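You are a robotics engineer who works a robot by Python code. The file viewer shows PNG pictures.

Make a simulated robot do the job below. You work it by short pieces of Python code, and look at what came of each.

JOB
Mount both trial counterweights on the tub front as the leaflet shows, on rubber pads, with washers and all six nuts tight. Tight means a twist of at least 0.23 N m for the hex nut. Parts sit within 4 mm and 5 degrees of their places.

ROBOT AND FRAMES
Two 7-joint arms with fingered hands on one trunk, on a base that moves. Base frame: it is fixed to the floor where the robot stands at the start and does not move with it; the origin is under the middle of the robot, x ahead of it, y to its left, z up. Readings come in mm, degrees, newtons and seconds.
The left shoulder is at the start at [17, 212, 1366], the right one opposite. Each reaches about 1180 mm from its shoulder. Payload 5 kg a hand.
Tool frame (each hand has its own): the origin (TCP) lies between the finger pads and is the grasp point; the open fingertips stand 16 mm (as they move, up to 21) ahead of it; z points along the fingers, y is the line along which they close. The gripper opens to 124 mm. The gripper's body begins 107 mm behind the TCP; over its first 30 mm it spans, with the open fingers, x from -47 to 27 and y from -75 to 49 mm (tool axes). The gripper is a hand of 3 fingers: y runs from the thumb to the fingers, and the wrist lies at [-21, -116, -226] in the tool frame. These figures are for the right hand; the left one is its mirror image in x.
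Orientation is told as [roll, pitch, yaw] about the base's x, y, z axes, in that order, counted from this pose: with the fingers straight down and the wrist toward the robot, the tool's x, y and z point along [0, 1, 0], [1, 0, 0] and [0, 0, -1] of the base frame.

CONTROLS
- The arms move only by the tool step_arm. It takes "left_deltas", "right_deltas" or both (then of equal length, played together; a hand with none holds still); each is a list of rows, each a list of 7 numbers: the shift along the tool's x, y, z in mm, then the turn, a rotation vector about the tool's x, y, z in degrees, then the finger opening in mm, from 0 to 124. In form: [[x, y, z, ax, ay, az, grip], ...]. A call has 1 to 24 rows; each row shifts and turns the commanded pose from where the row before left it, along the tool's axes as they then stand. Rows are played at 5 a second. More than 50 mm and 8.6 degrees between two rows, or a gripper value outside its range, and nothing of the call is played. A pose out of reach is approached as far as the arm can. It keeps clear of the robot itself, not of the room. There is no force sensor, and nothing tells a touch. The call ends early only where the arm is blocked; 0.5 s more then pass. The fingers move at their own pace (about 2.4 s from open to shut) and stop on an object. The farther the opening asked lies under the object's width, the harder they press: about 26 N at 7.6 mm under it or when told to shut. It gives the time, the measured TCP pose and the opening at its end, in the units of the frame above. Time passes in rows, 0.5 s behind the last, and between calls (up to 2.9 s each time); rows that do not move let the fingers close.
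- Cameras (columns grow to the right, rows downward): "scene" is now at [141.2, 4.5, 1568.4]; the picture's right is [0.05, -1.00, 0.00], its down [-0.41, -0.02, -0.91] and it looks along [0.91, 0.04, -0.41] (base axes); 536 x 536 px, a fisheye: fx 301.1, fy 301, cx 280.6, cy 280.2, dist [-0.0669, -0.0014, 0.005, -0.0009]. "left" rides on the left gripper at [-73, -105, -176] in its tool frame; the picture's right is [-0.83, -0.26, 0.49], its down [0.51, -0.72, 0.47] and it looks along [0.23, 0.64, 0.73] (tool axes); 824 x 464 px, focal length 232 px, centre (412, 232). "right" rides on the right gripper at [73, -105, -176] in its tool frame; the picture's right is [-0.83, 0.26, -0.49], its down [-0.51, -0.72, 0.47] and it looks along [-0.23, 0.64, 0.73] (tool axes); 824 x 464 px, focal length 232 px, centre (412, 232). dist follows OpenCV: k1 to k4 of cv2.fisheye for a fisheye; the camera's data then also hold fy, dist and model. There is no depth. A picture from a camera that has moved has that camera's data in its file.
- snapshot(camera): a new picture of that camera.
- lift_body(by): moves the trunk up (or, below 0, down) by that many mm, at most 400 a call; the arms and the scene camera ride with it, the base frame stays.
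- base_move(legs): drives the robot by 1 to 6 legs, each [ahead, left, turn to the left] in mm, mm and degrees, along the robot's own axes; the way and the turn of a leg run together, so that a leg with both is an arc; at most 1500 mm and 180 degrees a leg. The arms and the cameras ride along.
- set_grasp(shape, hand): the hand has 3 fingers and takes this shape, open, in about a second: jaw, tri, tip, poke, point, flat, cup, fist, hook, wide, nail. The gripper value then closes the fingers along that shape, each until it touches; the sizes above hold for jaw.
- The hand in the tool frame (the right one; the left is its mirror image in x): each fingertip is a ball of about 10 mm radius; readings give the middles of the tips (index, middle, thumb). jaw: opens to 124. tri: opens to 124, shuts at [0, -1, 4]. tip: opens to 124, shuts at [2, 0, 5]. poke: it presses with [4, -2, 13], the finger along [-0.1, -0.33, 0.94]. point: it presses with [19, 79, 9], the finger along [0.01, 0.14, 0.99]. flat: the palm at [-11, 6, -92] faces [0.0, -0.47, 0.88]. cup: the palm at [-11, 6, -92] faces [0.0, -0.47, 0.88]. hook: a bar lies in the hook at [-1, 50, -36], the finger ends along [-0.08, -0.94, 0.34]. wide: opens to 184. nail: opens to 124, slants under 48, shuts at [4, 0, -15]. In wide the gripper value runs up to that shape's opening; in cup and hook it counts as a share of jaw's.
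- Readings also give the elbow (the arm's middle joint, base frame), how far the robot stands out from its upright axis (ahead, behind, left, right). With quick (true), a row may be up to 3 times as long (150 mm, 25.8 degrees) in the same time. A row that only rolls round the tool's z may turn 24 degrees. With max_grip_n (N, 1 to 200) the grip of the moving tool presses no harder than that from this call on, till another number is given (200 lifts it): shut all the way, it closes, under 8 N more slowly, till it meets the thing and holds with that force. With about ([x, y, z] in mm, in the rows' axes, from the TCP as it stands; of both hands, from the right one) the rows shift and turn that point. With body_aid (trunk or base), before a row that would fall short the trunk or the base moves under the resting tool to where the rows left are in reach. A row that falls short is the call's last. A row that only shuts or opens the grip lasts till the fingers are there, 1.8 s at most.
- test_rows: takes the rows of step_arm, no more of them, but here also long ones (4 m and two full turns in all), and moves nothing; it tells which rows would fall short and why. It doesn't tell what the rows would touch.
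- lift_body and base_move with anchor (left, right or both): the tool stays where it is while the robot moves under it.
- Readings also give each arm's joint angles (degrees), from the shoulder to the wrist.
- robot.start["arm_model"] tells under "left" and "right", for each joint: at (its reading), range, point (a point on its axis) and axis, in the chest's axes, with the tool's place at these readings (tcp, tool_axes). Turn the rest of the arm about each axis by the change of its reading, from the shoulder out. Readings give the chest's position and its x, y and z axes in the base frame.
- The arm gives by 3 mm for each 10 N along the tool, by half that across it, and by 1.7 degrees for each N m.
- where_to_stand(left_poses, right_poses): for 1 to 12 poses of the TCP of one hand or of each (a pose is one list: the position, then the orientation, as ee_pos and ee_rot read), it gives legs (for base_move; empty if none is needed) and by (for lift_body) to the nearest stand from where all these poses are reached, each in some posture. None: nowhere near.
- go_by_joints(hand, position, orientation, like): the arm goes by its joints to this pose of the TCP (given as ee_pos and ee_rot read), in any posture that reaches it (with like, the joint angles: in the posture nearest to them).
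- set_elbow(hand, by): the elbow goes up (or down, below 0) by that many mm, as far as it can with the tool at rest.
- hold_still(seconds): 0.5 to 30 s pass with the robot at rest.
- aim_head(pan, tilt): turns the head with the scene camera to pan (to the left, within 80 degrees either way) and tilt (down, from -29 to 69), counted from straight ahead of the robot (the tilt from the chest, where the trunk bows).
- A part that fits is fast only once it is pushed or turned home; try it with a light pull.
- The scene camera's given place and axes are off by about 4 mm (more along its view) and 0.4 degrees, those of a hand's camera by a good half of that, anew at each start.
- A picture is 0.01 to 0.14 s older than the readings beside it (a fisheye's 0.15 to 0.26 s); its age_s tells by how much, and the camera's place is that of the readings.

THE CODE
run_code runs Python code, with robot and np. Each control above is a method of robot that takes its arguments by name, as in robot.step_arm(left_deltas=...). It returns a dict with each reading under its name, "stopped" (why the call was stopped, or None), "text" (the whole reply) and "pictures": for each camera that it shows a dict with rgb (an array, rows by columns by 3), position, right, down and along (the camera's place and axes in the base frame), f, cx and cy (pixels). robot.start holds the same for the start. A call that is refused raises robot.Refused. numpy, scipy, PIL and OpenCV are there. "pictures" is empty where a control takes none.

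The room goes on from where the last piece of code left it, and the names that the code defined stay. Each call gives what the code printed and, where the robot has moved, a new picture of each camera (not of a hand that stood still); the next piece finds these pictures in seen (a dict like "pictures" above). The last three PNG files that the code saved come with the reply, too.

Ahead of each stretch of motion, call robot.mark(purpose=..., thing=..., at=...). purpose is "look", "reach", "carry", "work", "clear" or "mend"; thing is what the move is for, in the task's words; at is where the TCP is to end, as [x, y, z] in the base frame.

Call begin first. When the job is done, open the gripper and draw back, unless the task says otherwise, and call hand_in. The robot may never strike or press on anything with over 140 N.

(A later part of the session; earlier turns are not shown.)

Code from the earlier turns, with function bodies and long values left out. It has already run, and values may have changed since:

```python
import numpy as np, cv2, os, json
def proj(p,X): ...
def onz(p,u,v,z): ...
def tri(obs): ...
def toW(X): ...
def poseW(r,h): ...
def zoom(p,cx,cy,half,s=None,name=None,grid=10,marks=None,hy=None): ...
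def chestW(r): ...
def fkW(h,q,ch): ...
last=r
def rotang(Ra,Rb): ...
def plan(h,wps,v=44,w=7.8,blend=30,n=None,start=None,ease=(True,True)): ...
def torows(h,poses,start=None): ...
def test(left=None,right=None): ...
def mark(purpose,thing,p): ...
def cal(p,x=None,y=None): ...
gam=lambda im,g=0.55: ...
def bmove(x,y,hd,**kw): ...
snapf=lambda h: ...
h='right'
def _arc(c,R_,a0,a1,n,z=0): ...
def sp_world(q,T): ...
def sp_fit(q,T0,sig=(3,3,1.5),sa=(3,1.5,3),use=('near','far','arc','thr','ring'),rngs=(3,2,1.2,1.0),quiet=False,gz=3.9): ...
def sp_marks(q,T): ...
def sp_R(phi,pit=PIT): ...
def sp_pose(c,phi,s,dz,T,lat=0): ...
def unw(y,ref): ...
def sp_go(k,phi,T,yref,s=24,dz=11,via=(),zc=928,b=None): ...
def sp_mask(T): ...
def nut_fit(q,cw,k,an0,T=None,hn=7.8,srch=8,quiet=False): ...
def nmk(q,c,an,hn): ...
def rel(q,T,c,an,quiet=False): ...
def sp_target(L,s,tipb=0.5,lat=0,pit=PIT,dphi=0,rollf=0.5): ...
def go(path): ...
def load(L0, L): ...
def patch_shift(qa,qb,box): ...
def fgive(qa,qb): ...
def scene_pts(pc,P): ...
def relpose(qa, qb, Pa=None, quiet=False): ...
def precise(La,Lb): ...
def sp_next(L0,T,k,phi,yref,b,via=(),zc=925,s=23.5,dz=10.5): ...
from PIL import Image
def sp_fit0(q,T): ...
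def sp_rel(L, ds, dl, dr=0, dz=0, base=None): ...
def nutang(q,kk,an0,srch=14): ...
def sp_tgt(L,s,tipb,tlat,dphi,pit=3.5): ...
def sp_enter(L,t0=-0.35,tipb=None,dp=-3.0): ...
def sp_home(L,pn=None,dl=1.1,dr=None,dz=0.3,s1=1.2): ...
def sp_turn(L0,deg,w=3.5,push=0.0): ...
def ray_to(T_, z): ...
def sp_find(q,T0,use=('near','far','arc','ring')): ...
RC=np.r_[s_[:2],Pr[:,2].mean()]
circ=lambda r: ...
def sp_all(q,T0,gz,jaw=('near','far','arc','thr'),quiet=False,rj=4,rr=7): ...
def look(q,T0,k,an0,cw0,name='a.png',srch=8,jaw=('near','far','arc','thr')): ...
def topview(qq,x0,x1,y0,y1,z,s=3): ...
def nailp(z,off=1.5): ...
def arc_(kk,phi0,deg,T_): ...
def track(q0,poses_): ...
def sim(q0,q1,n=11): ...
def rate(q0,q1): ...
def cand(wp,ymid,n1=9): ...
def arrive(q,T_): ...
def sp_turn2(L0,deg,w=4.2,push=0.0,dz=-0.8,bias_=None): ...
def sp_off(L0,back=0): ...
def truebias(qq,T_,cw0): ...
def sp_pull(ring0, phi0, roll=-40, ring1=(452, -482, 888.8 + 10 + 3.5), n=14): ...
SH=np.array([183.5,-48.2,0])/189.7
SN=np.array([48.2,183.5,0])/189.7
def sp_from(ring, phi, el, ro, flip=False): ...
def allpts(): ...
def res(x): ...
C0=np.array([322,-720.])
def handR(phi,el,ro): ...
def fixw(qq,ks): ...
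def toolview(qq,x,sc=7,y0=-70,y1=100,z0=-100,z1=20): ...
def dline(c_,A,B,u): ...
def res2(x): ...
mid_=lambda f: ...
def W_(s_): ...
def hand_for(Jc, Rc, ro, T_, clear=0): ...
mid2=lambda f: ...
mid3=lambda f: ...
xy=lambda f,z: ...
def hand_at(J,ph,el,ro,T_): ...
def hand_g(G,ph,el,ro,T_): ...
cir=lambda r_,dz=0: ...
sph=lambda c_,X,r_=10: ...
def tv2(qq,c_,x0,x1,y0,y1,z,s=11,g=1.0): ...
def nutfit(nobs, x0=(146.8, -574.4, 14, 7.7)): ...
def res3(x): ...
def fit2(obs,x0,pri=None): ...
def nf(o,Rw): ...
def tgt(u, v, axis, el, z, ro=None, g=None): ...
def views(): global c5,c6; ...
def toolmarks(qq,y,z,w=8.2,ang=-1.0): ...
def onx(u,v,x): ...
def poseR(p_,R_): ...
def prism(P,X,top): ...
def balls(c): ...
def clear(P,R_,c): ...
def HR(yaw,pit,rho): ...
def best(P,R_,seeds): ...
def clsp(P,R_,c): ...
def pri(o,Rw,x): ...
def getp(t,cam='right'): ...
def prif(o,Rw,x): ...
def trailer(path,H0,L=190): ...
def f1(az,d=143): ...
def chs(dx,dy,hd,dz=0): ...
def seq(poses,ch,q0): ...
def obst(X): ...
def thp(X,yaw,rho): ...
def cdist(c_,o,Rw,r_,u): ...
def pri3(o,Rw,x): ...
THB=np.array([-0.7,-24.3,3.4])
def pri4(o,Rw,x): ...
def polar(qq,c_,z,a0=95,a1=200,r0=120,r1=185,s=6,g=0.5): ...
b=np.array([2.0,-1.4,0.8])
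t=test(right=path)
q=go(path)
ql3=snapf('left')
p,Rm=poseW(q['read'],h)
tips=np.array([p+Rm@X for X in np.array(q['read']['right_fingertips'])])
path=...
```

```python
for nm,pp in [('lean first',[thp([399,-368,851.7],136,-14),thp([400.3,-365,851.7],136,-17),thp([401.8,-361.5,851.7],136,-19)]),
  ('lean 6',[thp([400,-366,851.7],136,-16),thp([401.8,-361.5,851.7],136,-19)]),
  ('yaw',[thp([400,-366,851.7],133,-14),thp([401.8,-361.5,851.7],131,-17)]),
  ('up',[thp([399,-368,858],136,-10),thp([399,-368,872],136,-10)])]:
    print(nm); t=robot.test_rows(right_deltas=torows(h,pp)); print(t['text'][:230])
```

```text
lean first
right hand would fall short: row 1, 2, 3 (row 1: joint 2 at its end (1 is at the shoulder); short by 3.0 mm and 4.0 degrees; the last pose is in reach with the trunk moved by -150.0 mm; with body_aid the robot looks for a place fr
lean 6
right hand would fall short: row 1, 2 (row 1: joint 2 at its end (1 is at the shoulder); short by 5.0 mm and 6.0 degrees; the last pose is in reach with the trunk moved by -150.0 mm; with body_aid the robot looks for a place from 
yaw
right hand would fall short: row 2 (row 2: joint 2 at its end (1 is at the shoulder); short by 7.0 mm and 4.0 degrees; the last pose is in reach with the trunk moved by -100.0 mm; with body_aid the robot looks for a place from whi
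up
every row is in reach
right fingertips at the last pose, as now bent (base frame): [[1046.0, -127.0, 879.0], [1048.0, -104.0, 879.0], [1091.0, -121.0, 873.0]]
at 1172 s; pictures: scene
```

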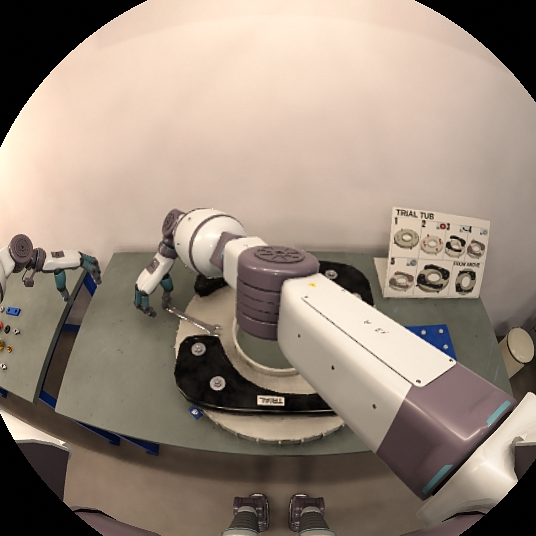

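```python
def thq(X,yaw,pit,rho): R_=HR(yaw,pit,rho); return (np.array(X,float)-R_@THB-b,R_,25)
WR=np.array([-21,-116,-226.]); sh=fkW(h,np.array(q['read']['right_joint angles']),chestW(q['read']))[2][1]
dd={pit:np.linalg.norm(thq([399,-368,851.5],136,pit,-10)[0]+HR(136,pit,-10)@WR-sh) for pit in (-4,0,4)}; print(dd); sg=min(dd,key=dd.get)/4
path=[thq([400.3,-365,851.5],136,2*sg,-10),thq([401.8,-361.5,851.5],136,4*sg,-10),thq([401.8,-361.5,853],136,4*sg,-10),thq([401.8,-361.5,860],136,4*sg,-10),thq([400,-361,874],136,4*sg,-10),thq([394,-361,888],136,3*sg,-9)]
t=test(right=path); assert 'every row' in t['text']
mark('mend','spanner',path[-1][0])
q=go(path); ql3=snapf('left'); p,Rm=poseW(q['read'],h); c5=fixw(q,['FL2']); c6=fixw(ql3,['FL2','FL1'])
zoom(gam(q['rgb'],0.9),115,300,75,12,'a.png',hy=45)
zoom(gam(q['rgb'],0.9),350,325,75,12,'b.png',hy=45)
zoom(gam(ql3['rgb'],0.9),545,130,75,12,'c.png',hy=55)
```

```text
{-4: np.float64(940.321952922941), 0: np.float64(926.1972441117807), 4: np.float64(912.345764753111)}
6 rows: every row is in reach
right fingertips at the last pose, as now bent (base frame): [[1038.0, -125.0, 894.0], [1039.0, -102.0, 895.0], [1083.0, -119.0, 889.0]]
t 1173.7 yaw 136.5 g 24.2 [[7.7, 21.2, 4.9], [-14.6, 22.0, 4.9], [-0.2, -22.5, 4.1]] bias [ 1.9 -0.3  1.3] dyaw -0.1
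right FL2 [-0.1  0.8 -0. ]
[ 0.1 -0.6 -0.  -0.  -0.   0. ]
left FL2 [ 2.2  4.4 -0. ]
left FL1 [ 3.5  5.  -0. ]
[-0.8 -0.   1.1 -0.2  0.1 -0.2]
at 1174 s; pictures: scene, right, a.png, b.png, c.png
```

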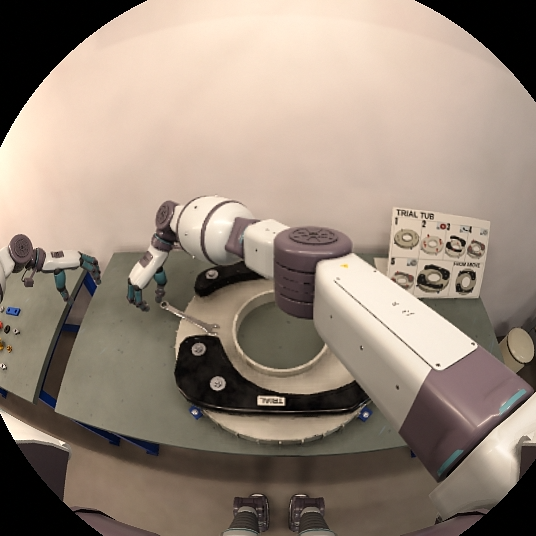

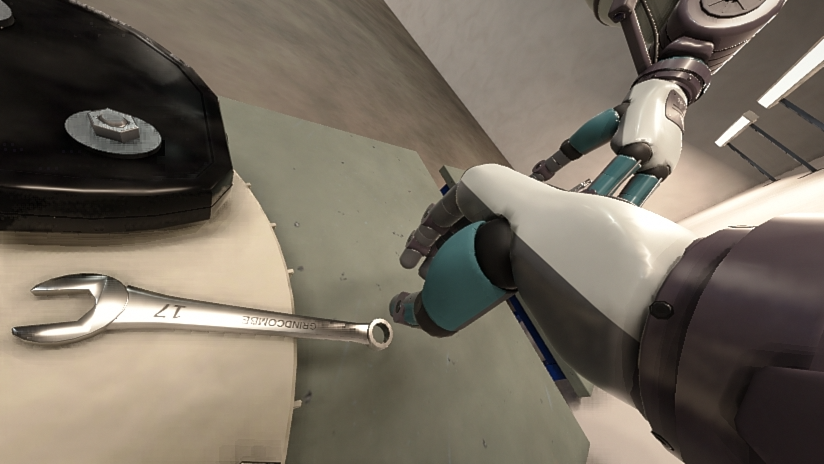

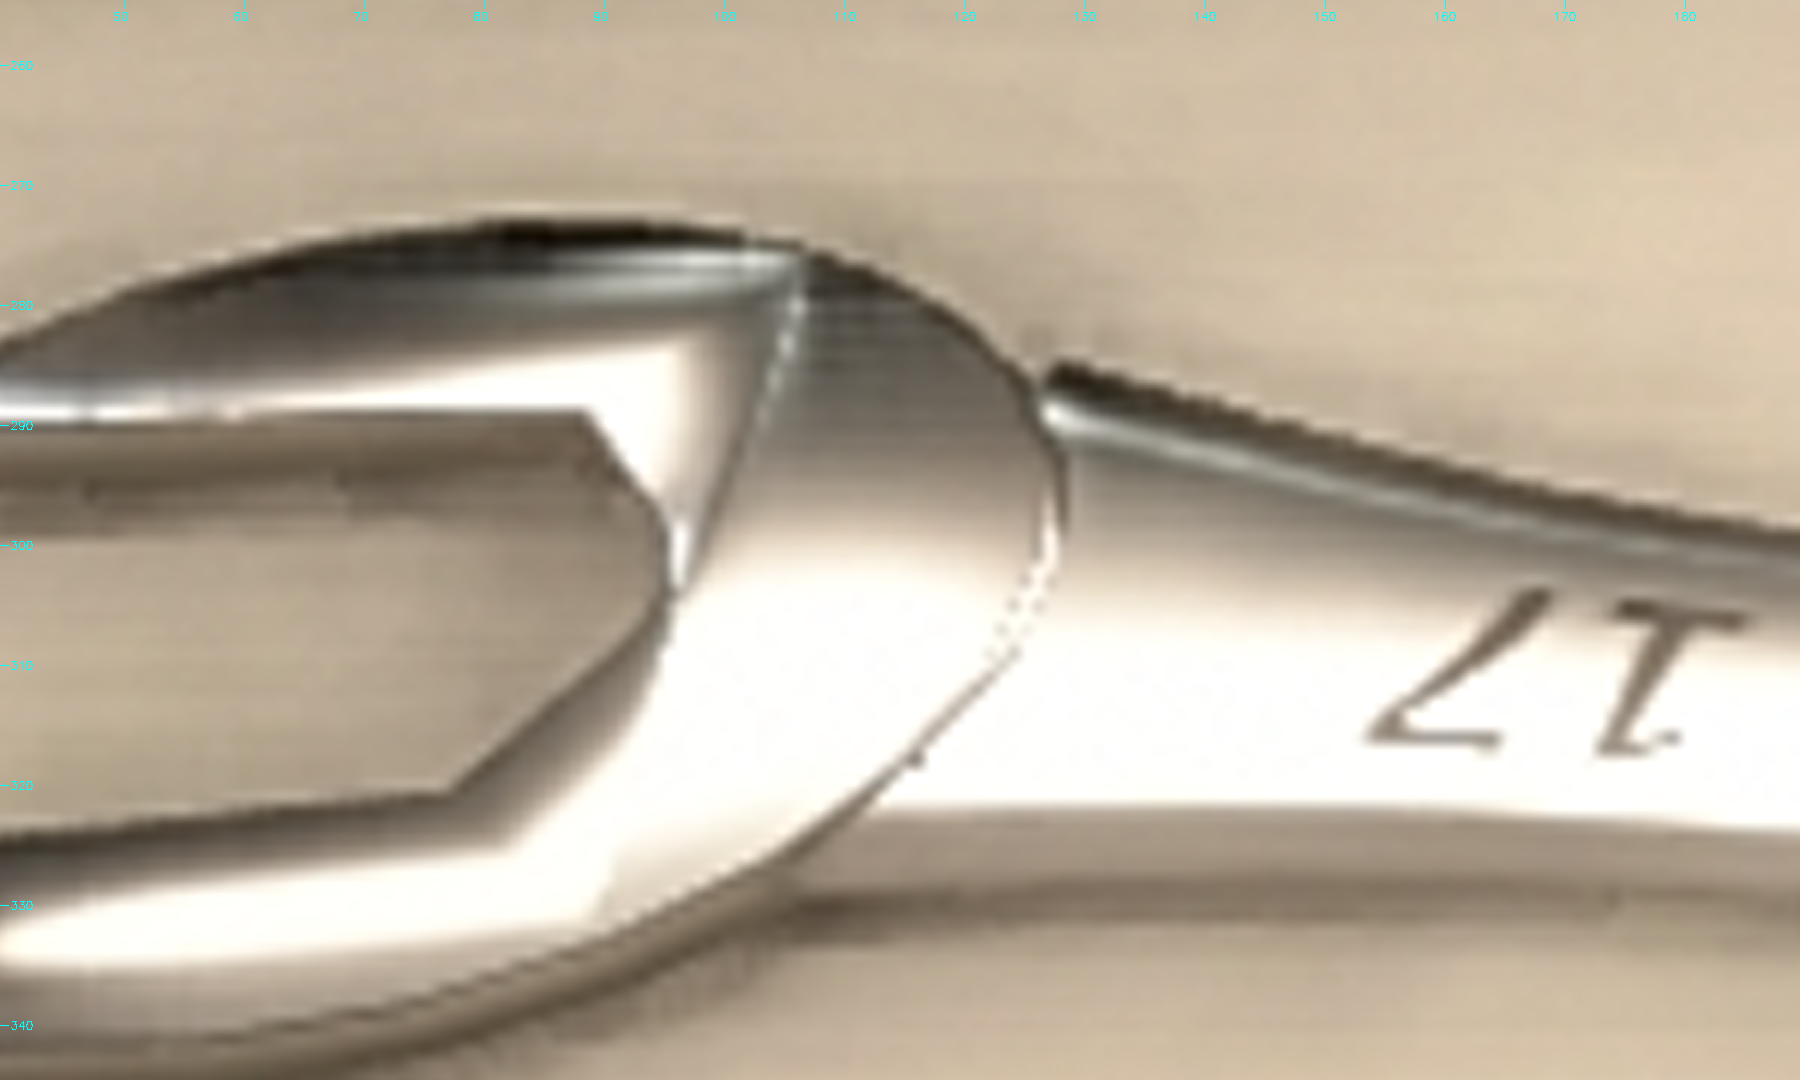

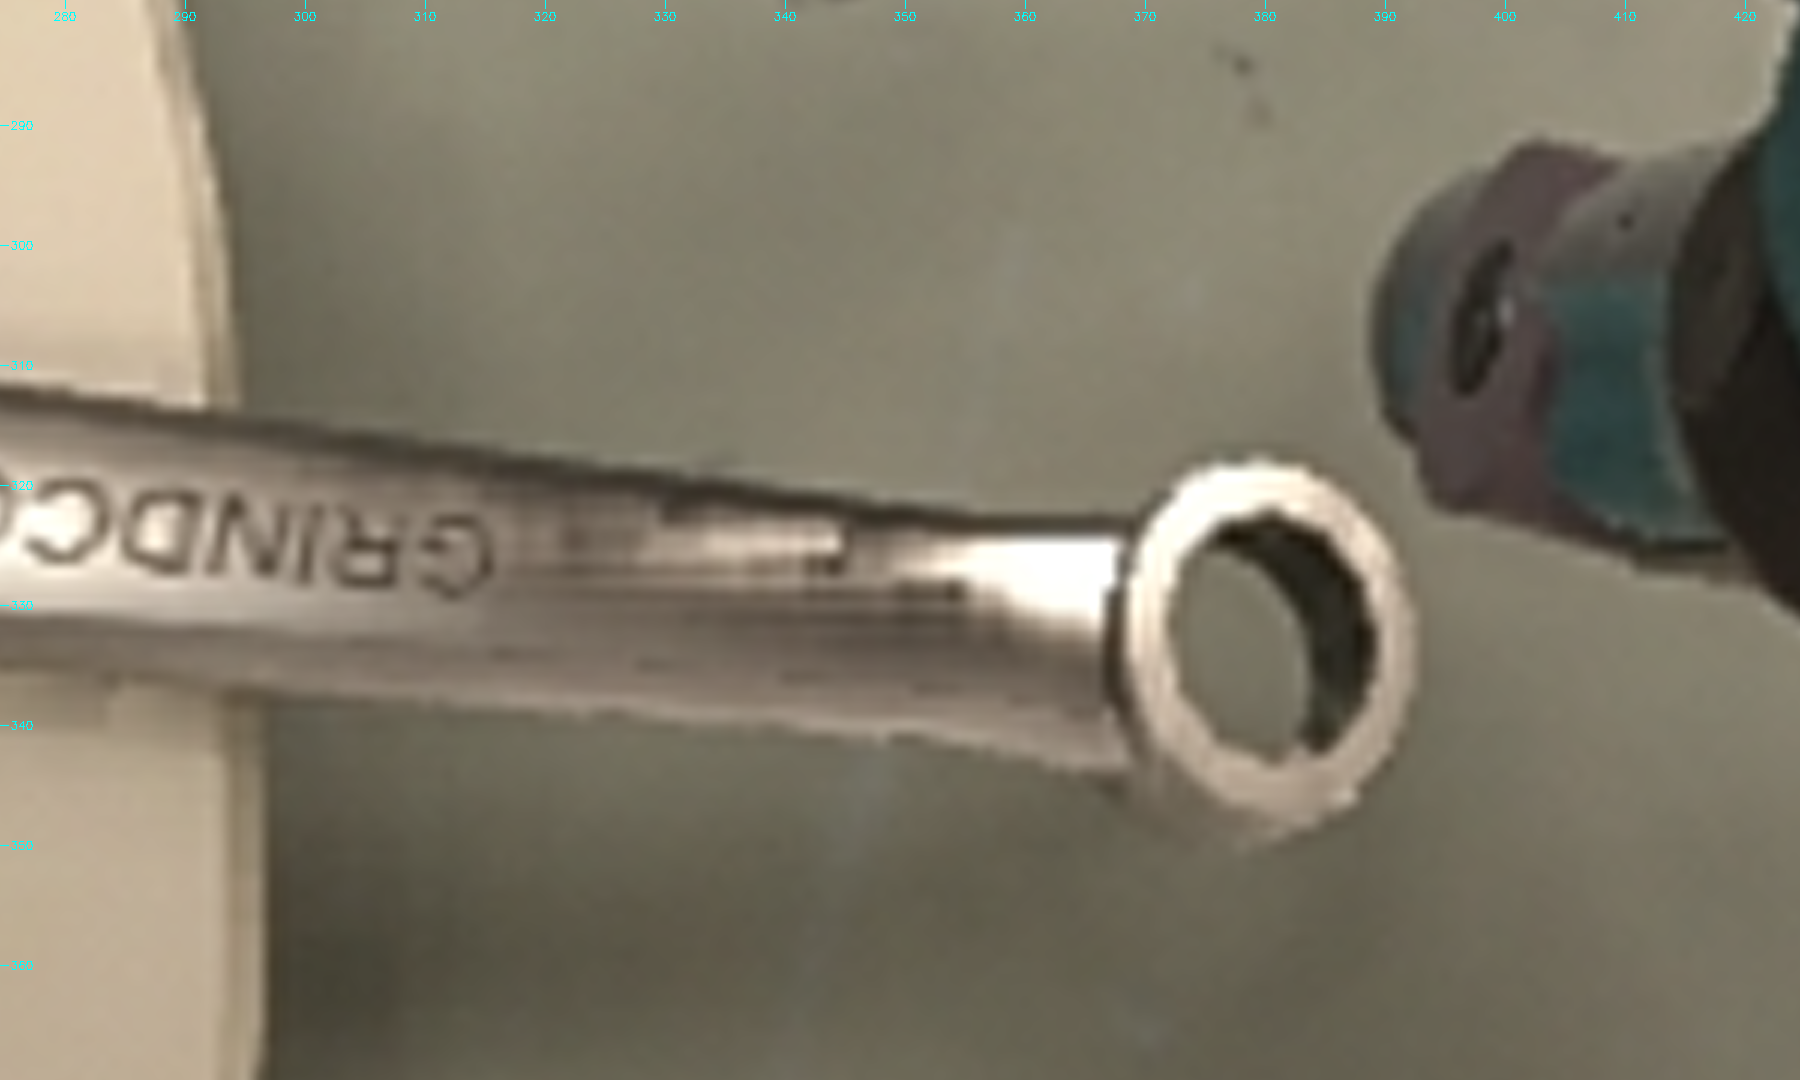

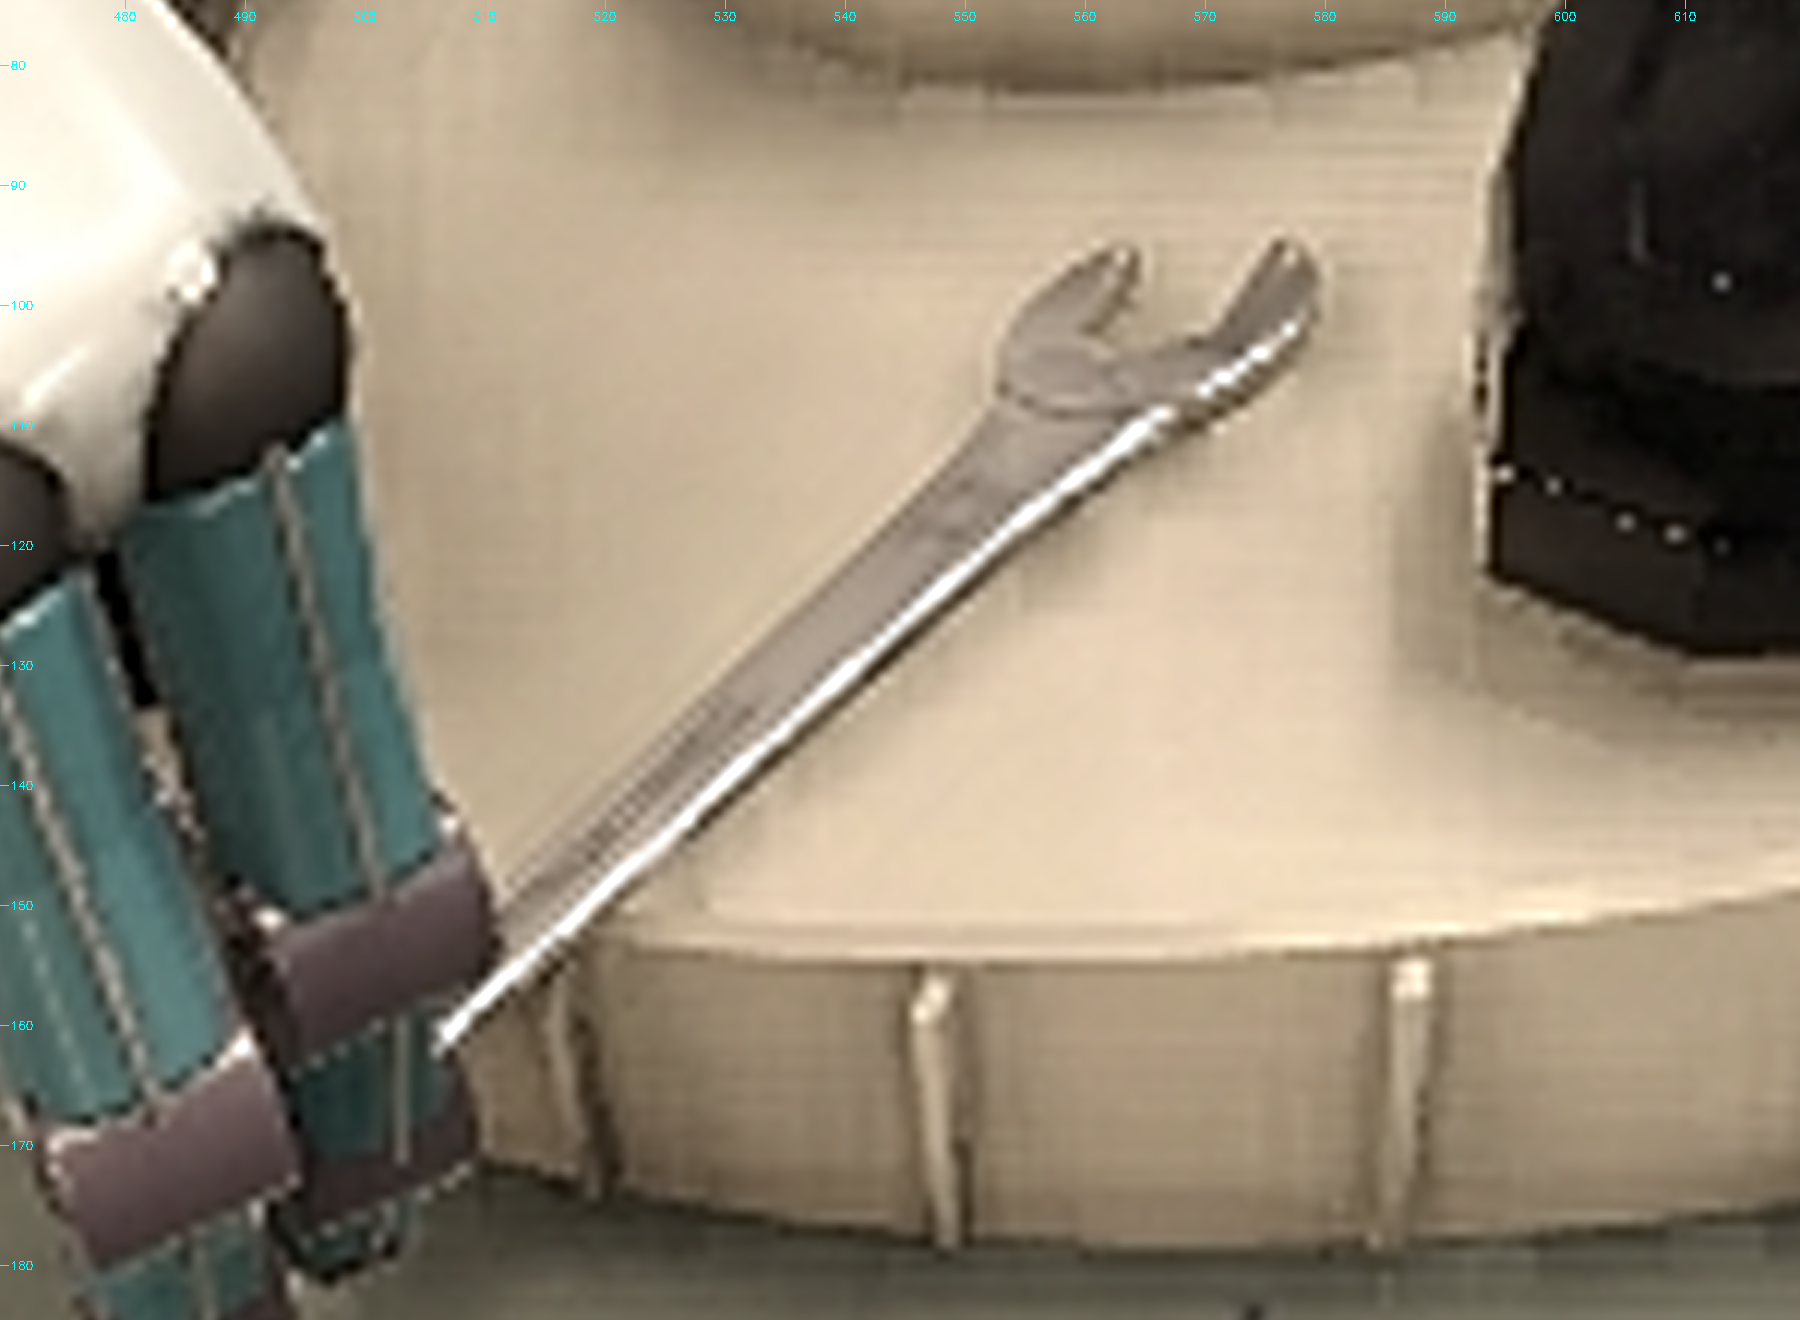

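```python
zoom(gam(q['rgb'],0.9),50,310,50,16,'a.png',hy=40)
obs=[(c5,[12.9,-8.8,0],(30.5,290)),(c5,[12.9,8.8,0],(11,329)),(c5,[-4.9,-8.8,0],(88.5,288.8)),(c5,[-4.9,8.8,0],(82,325.3)),(c5,RC,(380.6,332.9)),(c6,[12.9,8.8,0],(564,95)),(c6,[12.9,-8.8,0],(576.3,94.7))]
def pri5(o,Rw,x):
    def L(sg,z,a=50,b=170): return o+Rw@(-SH*a+SN*sg*W_(a)+[0,0,z]),o+Rw@(-SH*b+SN*sg*W_(b)+[0,0,z])
    return [dline(c6,*L(-1,-1.8),(510,158)),dline(c6,*L(1,-1.8),(512,148.3)),x[5]*0.3]
xs_,o,Rw=fit2(obs,np.r_[400,-361,849,246,0,0],pri5); P_=o+allpts()@Rw.T; SPW=(o.copy(),Rw.copy())
for a in (0,86,113,138,147,163,190): X=o+Rw@(-SH*a+[0,0,-3.4]); print(a,X.round(1),'r',np.linalg.norm(X[:2]-C0).round(1))
for u in ((294.5,313),(296.5,338)): X=onz(c5,*u,839); print(X.round(1),np.linalg.norm(X[:2]-C0).round(1),(-(Rw.T@(X-o))@SH).round(1))
print(tri([(c5,293.5,270.5),(c6,546.5,159.5)]))
zoom(gam(q['rgb'],0.9),205,310,205,4,'b.png',hy=60,marks=proj(c5,P_))
print(xs_.round(2))
```

```text
[ 403.7 -361.5  843.2  246.1   -2.2   -2.1] rms 1.67 jaw [ 326.8 -534.8  849.1] ring in tool [ -3.  -40.   51.9]
axis 260.8; origin u -184.5 v 1.7 z -49.7; far tip u -171.7 v -7.2 z -49.0; near tip u -188.1 v -13.5 z -49.8
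0 [ 326.6 -534.9  845.7] r 185.1
86 [ 361.5 -456.3  842.3] r 266.6
113 [ 372.4 -431.7  841.3] r 292.7
138 [ 382.5 -408.8  840.3] r 317.0
147 [ 386.2 -400.6  840. ] r 325.8
163 [ 392.7 -386.   839.4] r 341.4
190 [ 403.6 -361.3  838.3] r 367.9
[ 360.9 -428.1  839. ] 294.5 111.7
[ 380.5 -431.2  839. ] 294.7 116.9
(array([ 320.5, -418.3,  833.4]), [array([-0.2, -0.2]), array([-0.2,  0.1])])
[ 403.7 -361.5  843.2  246.1   -2.2   -2.1]
at 1174 s; pictures: a.png, b.png
```

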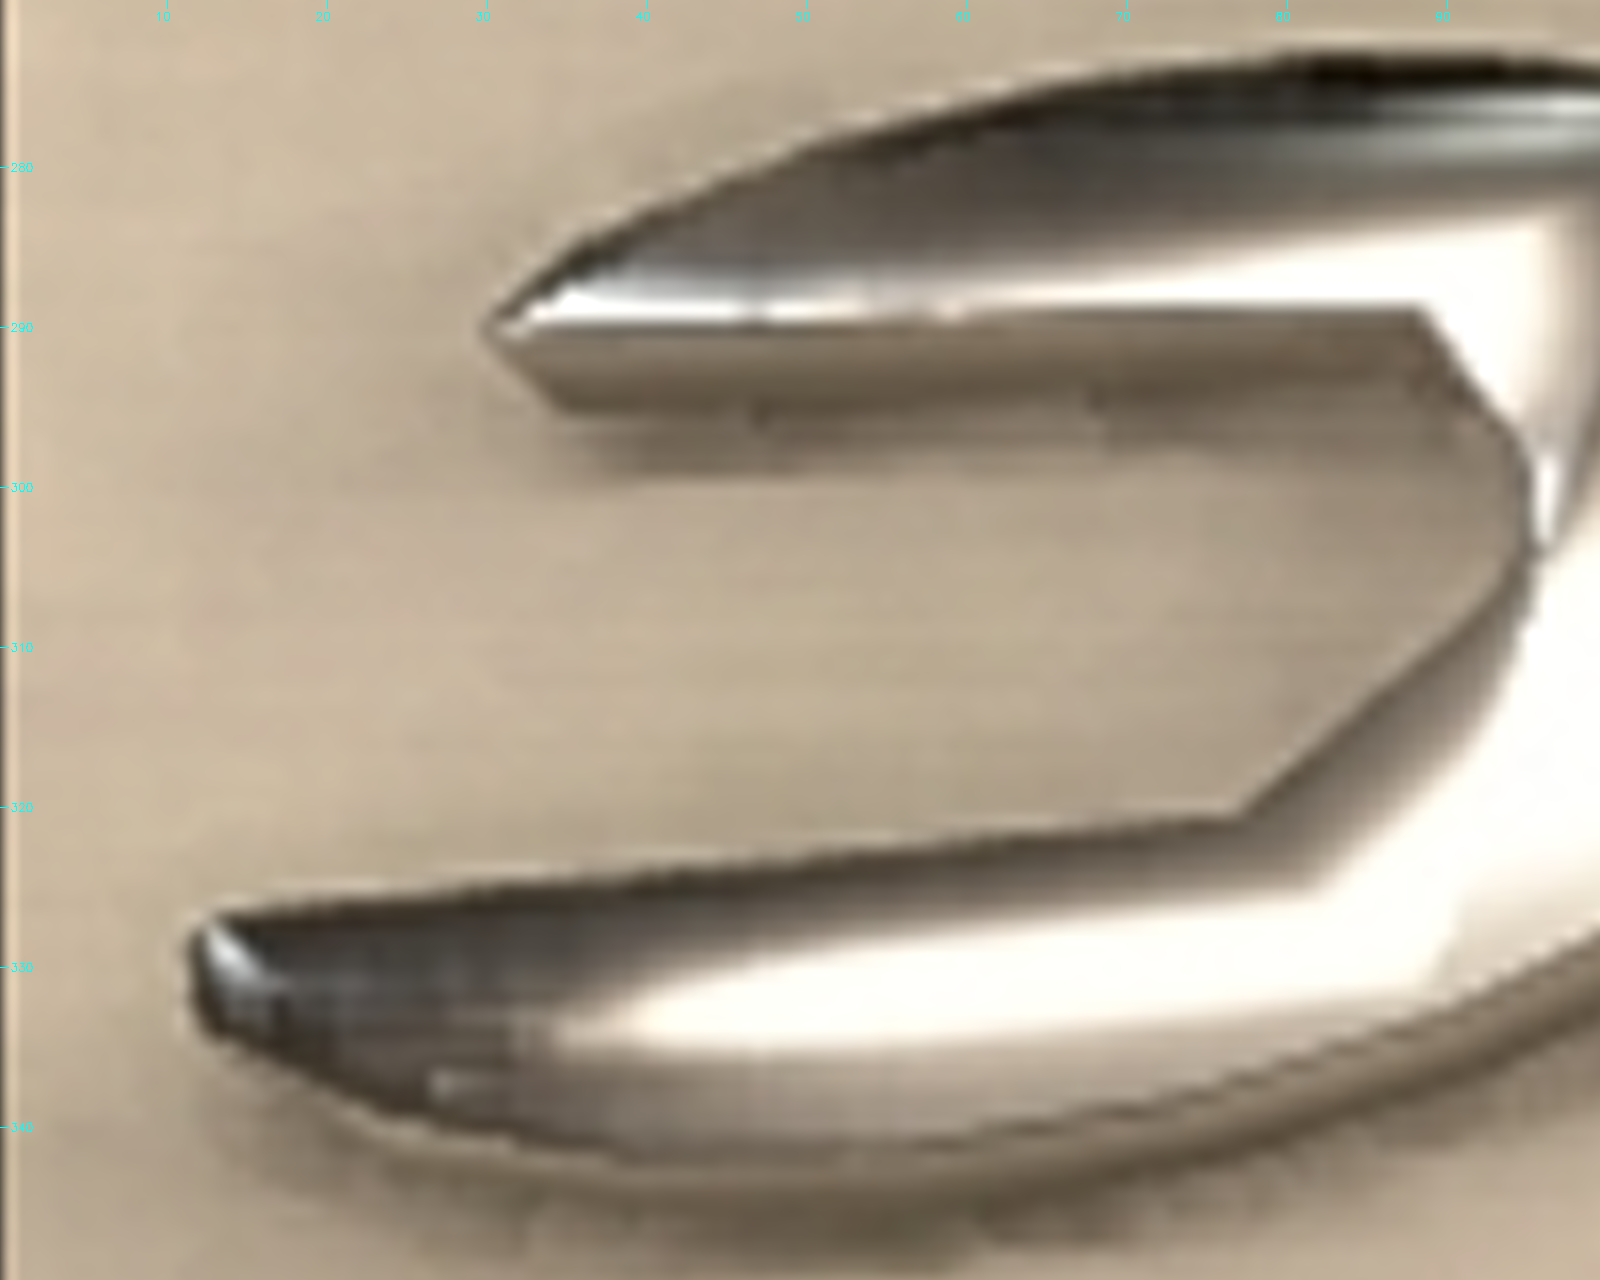

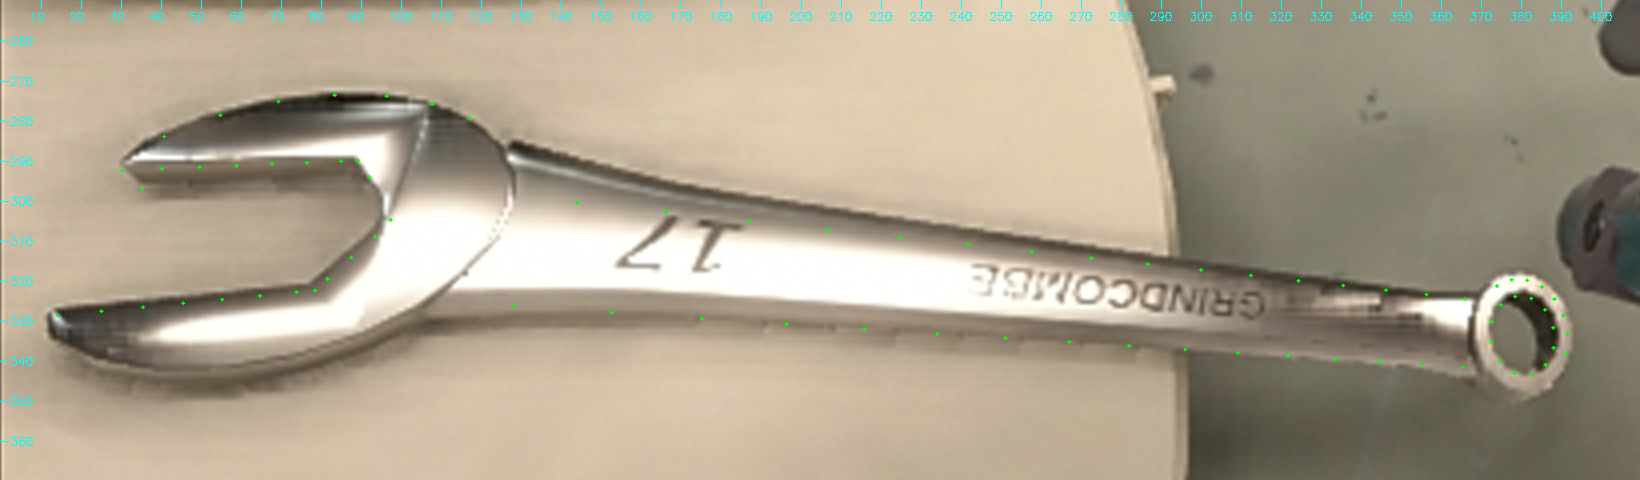

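```python
obs[1]=(c5,[12.9,8.8,0],(12.5,326.8)); obs[3]=(c5,[-4.9,8.8,0],(77.5,320.7))
xs_,o,Rw=fit2(obs,xs_,pri5); P_=o+allpts()@Rw.T; SPW=(o.copy(),Rw.copy())
for a in (0,86,113,138,147,163,190): X=o+Rw@(-SH*a+[0,0,-3.4]); print(a,X.round(1),'r',np.linalg.norm(X[:2]-C0).round(1))
pb={k_:poseW(last,k_) for k_ in ('left','right')}
mark('mend','spanner',pb['right'][0])
r=bmove(-250,-440,0,anchor='both')
for k_ in pb: print(k_,(poseW(r,k_)[0]-pb[k_][0]).round(1),round(rotang(poseW(r,k_)[1],pb[k_][1]),2),r[k_+'_joint angles'],toW(r[k_+'_elbow']).round())
print(r['t'],r['text'][:300])
```

```text
[ 403.6 -362.7  845.3  245.6   -1.1   -0.2] rms 0.45 jaw [ 325.2 -535.5  847.3] ring in tool [ -2.3 -40.5  49.7]
axis 260.3; origin u -183.1 v 1.4 z -51.5; far tip u -170.1 v -7.4 z -51.2; near tip u -186.5 v -13.9 z -51.3
0 [ 325.1 -535.5  843.9] r 184.5
86 [ 360.7 -457.2  842.3] r 265.6
113 [ 371.8 -432.6  841.8] r 291.7
138 [ 382.2 -409.9  841.4] r 315.9
147 [ 385.9 -401.7  841.2] r 324.7
163 [ 392.5 -387.1  840.9] r 340.3
190 [ 403.7 -362.5  840.4] r 366.7
base [-253.8 -450.8    0.5] None
left [-2.7 -0.4  0.6] 0.22 [64.9, 71.8, -71.0, 113.7, 73.6, -44.3, 2.1] [ -89.  205. 1280.]
right [-0.3 -0.4  0.1] 0.32 [78.9, 16.9, -90.2, 67.3, 121.9, -73.9, -97.7] [ 200. -760. 1211.]
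1179.7 t: 1179.7
left_ee_pos: [899.6, 11.9, 980.3]
left_ee_rot: [0.1, -0.4, 1.6]
left_grip_width: 89.8
left_shape: jaw
left_fingertips: [[-8.0, 53.8, 5.0], [14.6, 53.6, 5.1], [-0.4, -54.6, 3.9]]
left_joint angles: [64.9, 71.8, -71.0, 113.7, 73.6, -44.3, 2.1]
left_elbow: [347.6, -8.6, 1279.7]
right_ee_pos:
at 1180 s; pictures: scene
```

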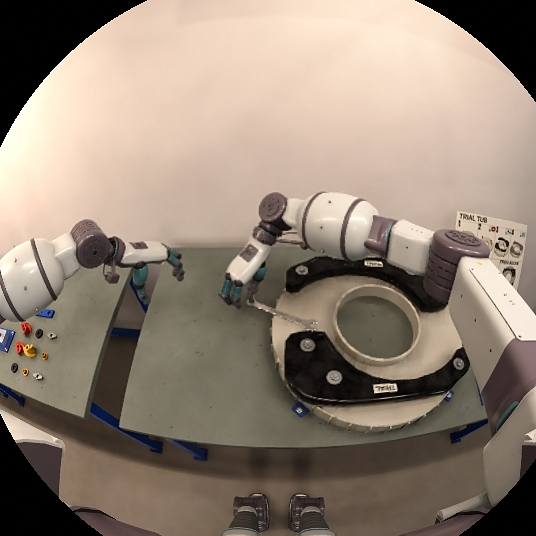

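```python
SPP=np.array([o+Rw@(-SH*a+SN*sg*W_(a)*f+[0,0,-3.4]) for a in np.arange(20,180,2) for sg in (1,-1) for f in (0,0.7)]+[o+Rw@(RC+[11*np.cos(a),11*np.sin(a),z_]) for a in np.arange(0,6.28,0.3) for z_ in (-2,-8)])
Sg=o+Rw@(-SH*146+[0,0,-3.4]); Rg=HR(155.6,-1,82); Pg=Sg-Rg@[0,0.3,3.6]; b=np.array([1.8,-0.8,1.0])
pre=Pg-Rg[:,2]*27
path=plan(h,[(np.array([335,-362,893.])-b,HR(146,1,32),24),(pre+[-16,7,12]-b,HR(155,-1,72),24),(pre-b,Rg,24)],w=7.8,blend=22); path=[[x[0],x[1],24] for x in path]
for x in path: print((x[0]+b).round(1),np.round(clear(x[0]+b,x[1],24),1),round(clsp(x[0]+b,x[1],24),1))
print('final',np.round(clear(Pg,Rg,24),1),round(clsp(Pg,Rg,24),1),[round(obst(Pg+Rg@np.array(X))-r_,1) for X,r_ in balls(24)][:7])
t=test(right=path+[[Pg-b,Rg,24]]); assert 'every row' in t['text']
assert min(clear(x[0]+b,x[1],24)[0] for x in path)>4 and min(clsp(x[0]+b,x[1],24) for x in path)>6
mark('reach','spanner',Pg)
q=go(path); p,Rm=poseW(q['read'],h); ql3=snapf('left'); c6=fixw(ql3,['FL2','FL1']); c5=cal(q); print(p.round(1),'shaft in tool',(Rm.T@(Sg-p)).round(1),q['read']['right_joint angles'])
tips=np.array([p+Rm@X for X in np.array(q['read']['right_fingertips'])]); print(tips.round(1))
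zoom(gam(q['rgb'],0.8),370,260,125,7,'a.png',hy=85,marks=np.r_[proj(c5,P_),proj(c5,tips)])
zoom(gam(ql3['rgb'],0.9),545,145,75,12,'c.png',hy=55,marks=np.r_[proj(c6,P_),proj(c6,tips)])
```

```text
[ 372.9 -346.2  895.1] [70.6 14. ] 34.1
[ 366.6 -348.8  894.8] [69.2 14. ] 36.9
[ 359.2 -351.9  894.4] [68. 14.] 41.0
[ 352.1 -355.   893.8] [67.2 14. ] 45.8
[ 346.2 -358.2  892.4] [65.3  0. ] 49.8
[ 341.9 -361.5  889.8] [58.7  0. ] 52.6
[ 339.2 -365.   886.2] [51.5  0. ] 52.6
[ 338.  -368.6  881.4] [43.9  0. ] 49.0
[ 338.4 -372.4  875.6] [36.2  0. ] 44.2
[ 340.  -376.3  869.1] [29.  0.] 39.3
[ 342.3 -380.3  862.4] [22.8  0. ] 34.8
[ 346.4 -384.5  855.3] [17.3  0. ] 28.3
[ 353.8 -388.2  848.9] [12.9 10. ] 20.4
[ 357.9 -390.   845.8] [ 8. 10.] 17.2
final [4.1 0. ] 8.7 [np.float64(4.1), np.float64(5.8), np.float64(9.2), np.float64(4.7), np.float64(8.9), np.float64(11.1), np.float64(24.4)]
15 rows: every row is in reach
right fingertips at the last pose, as now bent (base frame): [[1106.0, -165.0, 820.0], [1099.0, -143.0, 819.0], [1108.0, -155.0, 864.0]]
t 1183.0 yaw 162.7 g 23.8 [[8.3, 20.4, 5.1], [-14.6, 22.0, 4.9], [-0.2, -22.5, 4.1]] bias [ 3.1 -1.1  0.9] dyaw -3.92
left FL2 [ 1.5  4.7 -0. ]
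left FL1 [-3.8 -1.6  0. ]
[ -4.1 -13.6  -5.1   0.3  -0.8   0.2]
[ 359.3 -390.3  845.7] shaft in tool [ 0.5  0.6 29.2] [81.3, 5.1, -119.5, 94.3, 31.5, -91.6, -47.3]
[[ 358.  -399.   824.8]
 [ 367.  -377.9  823.1]
 [ 365.8 -392.9  867.4]]
at 1183 s; pictures: scene, right, a.png, c.png
```

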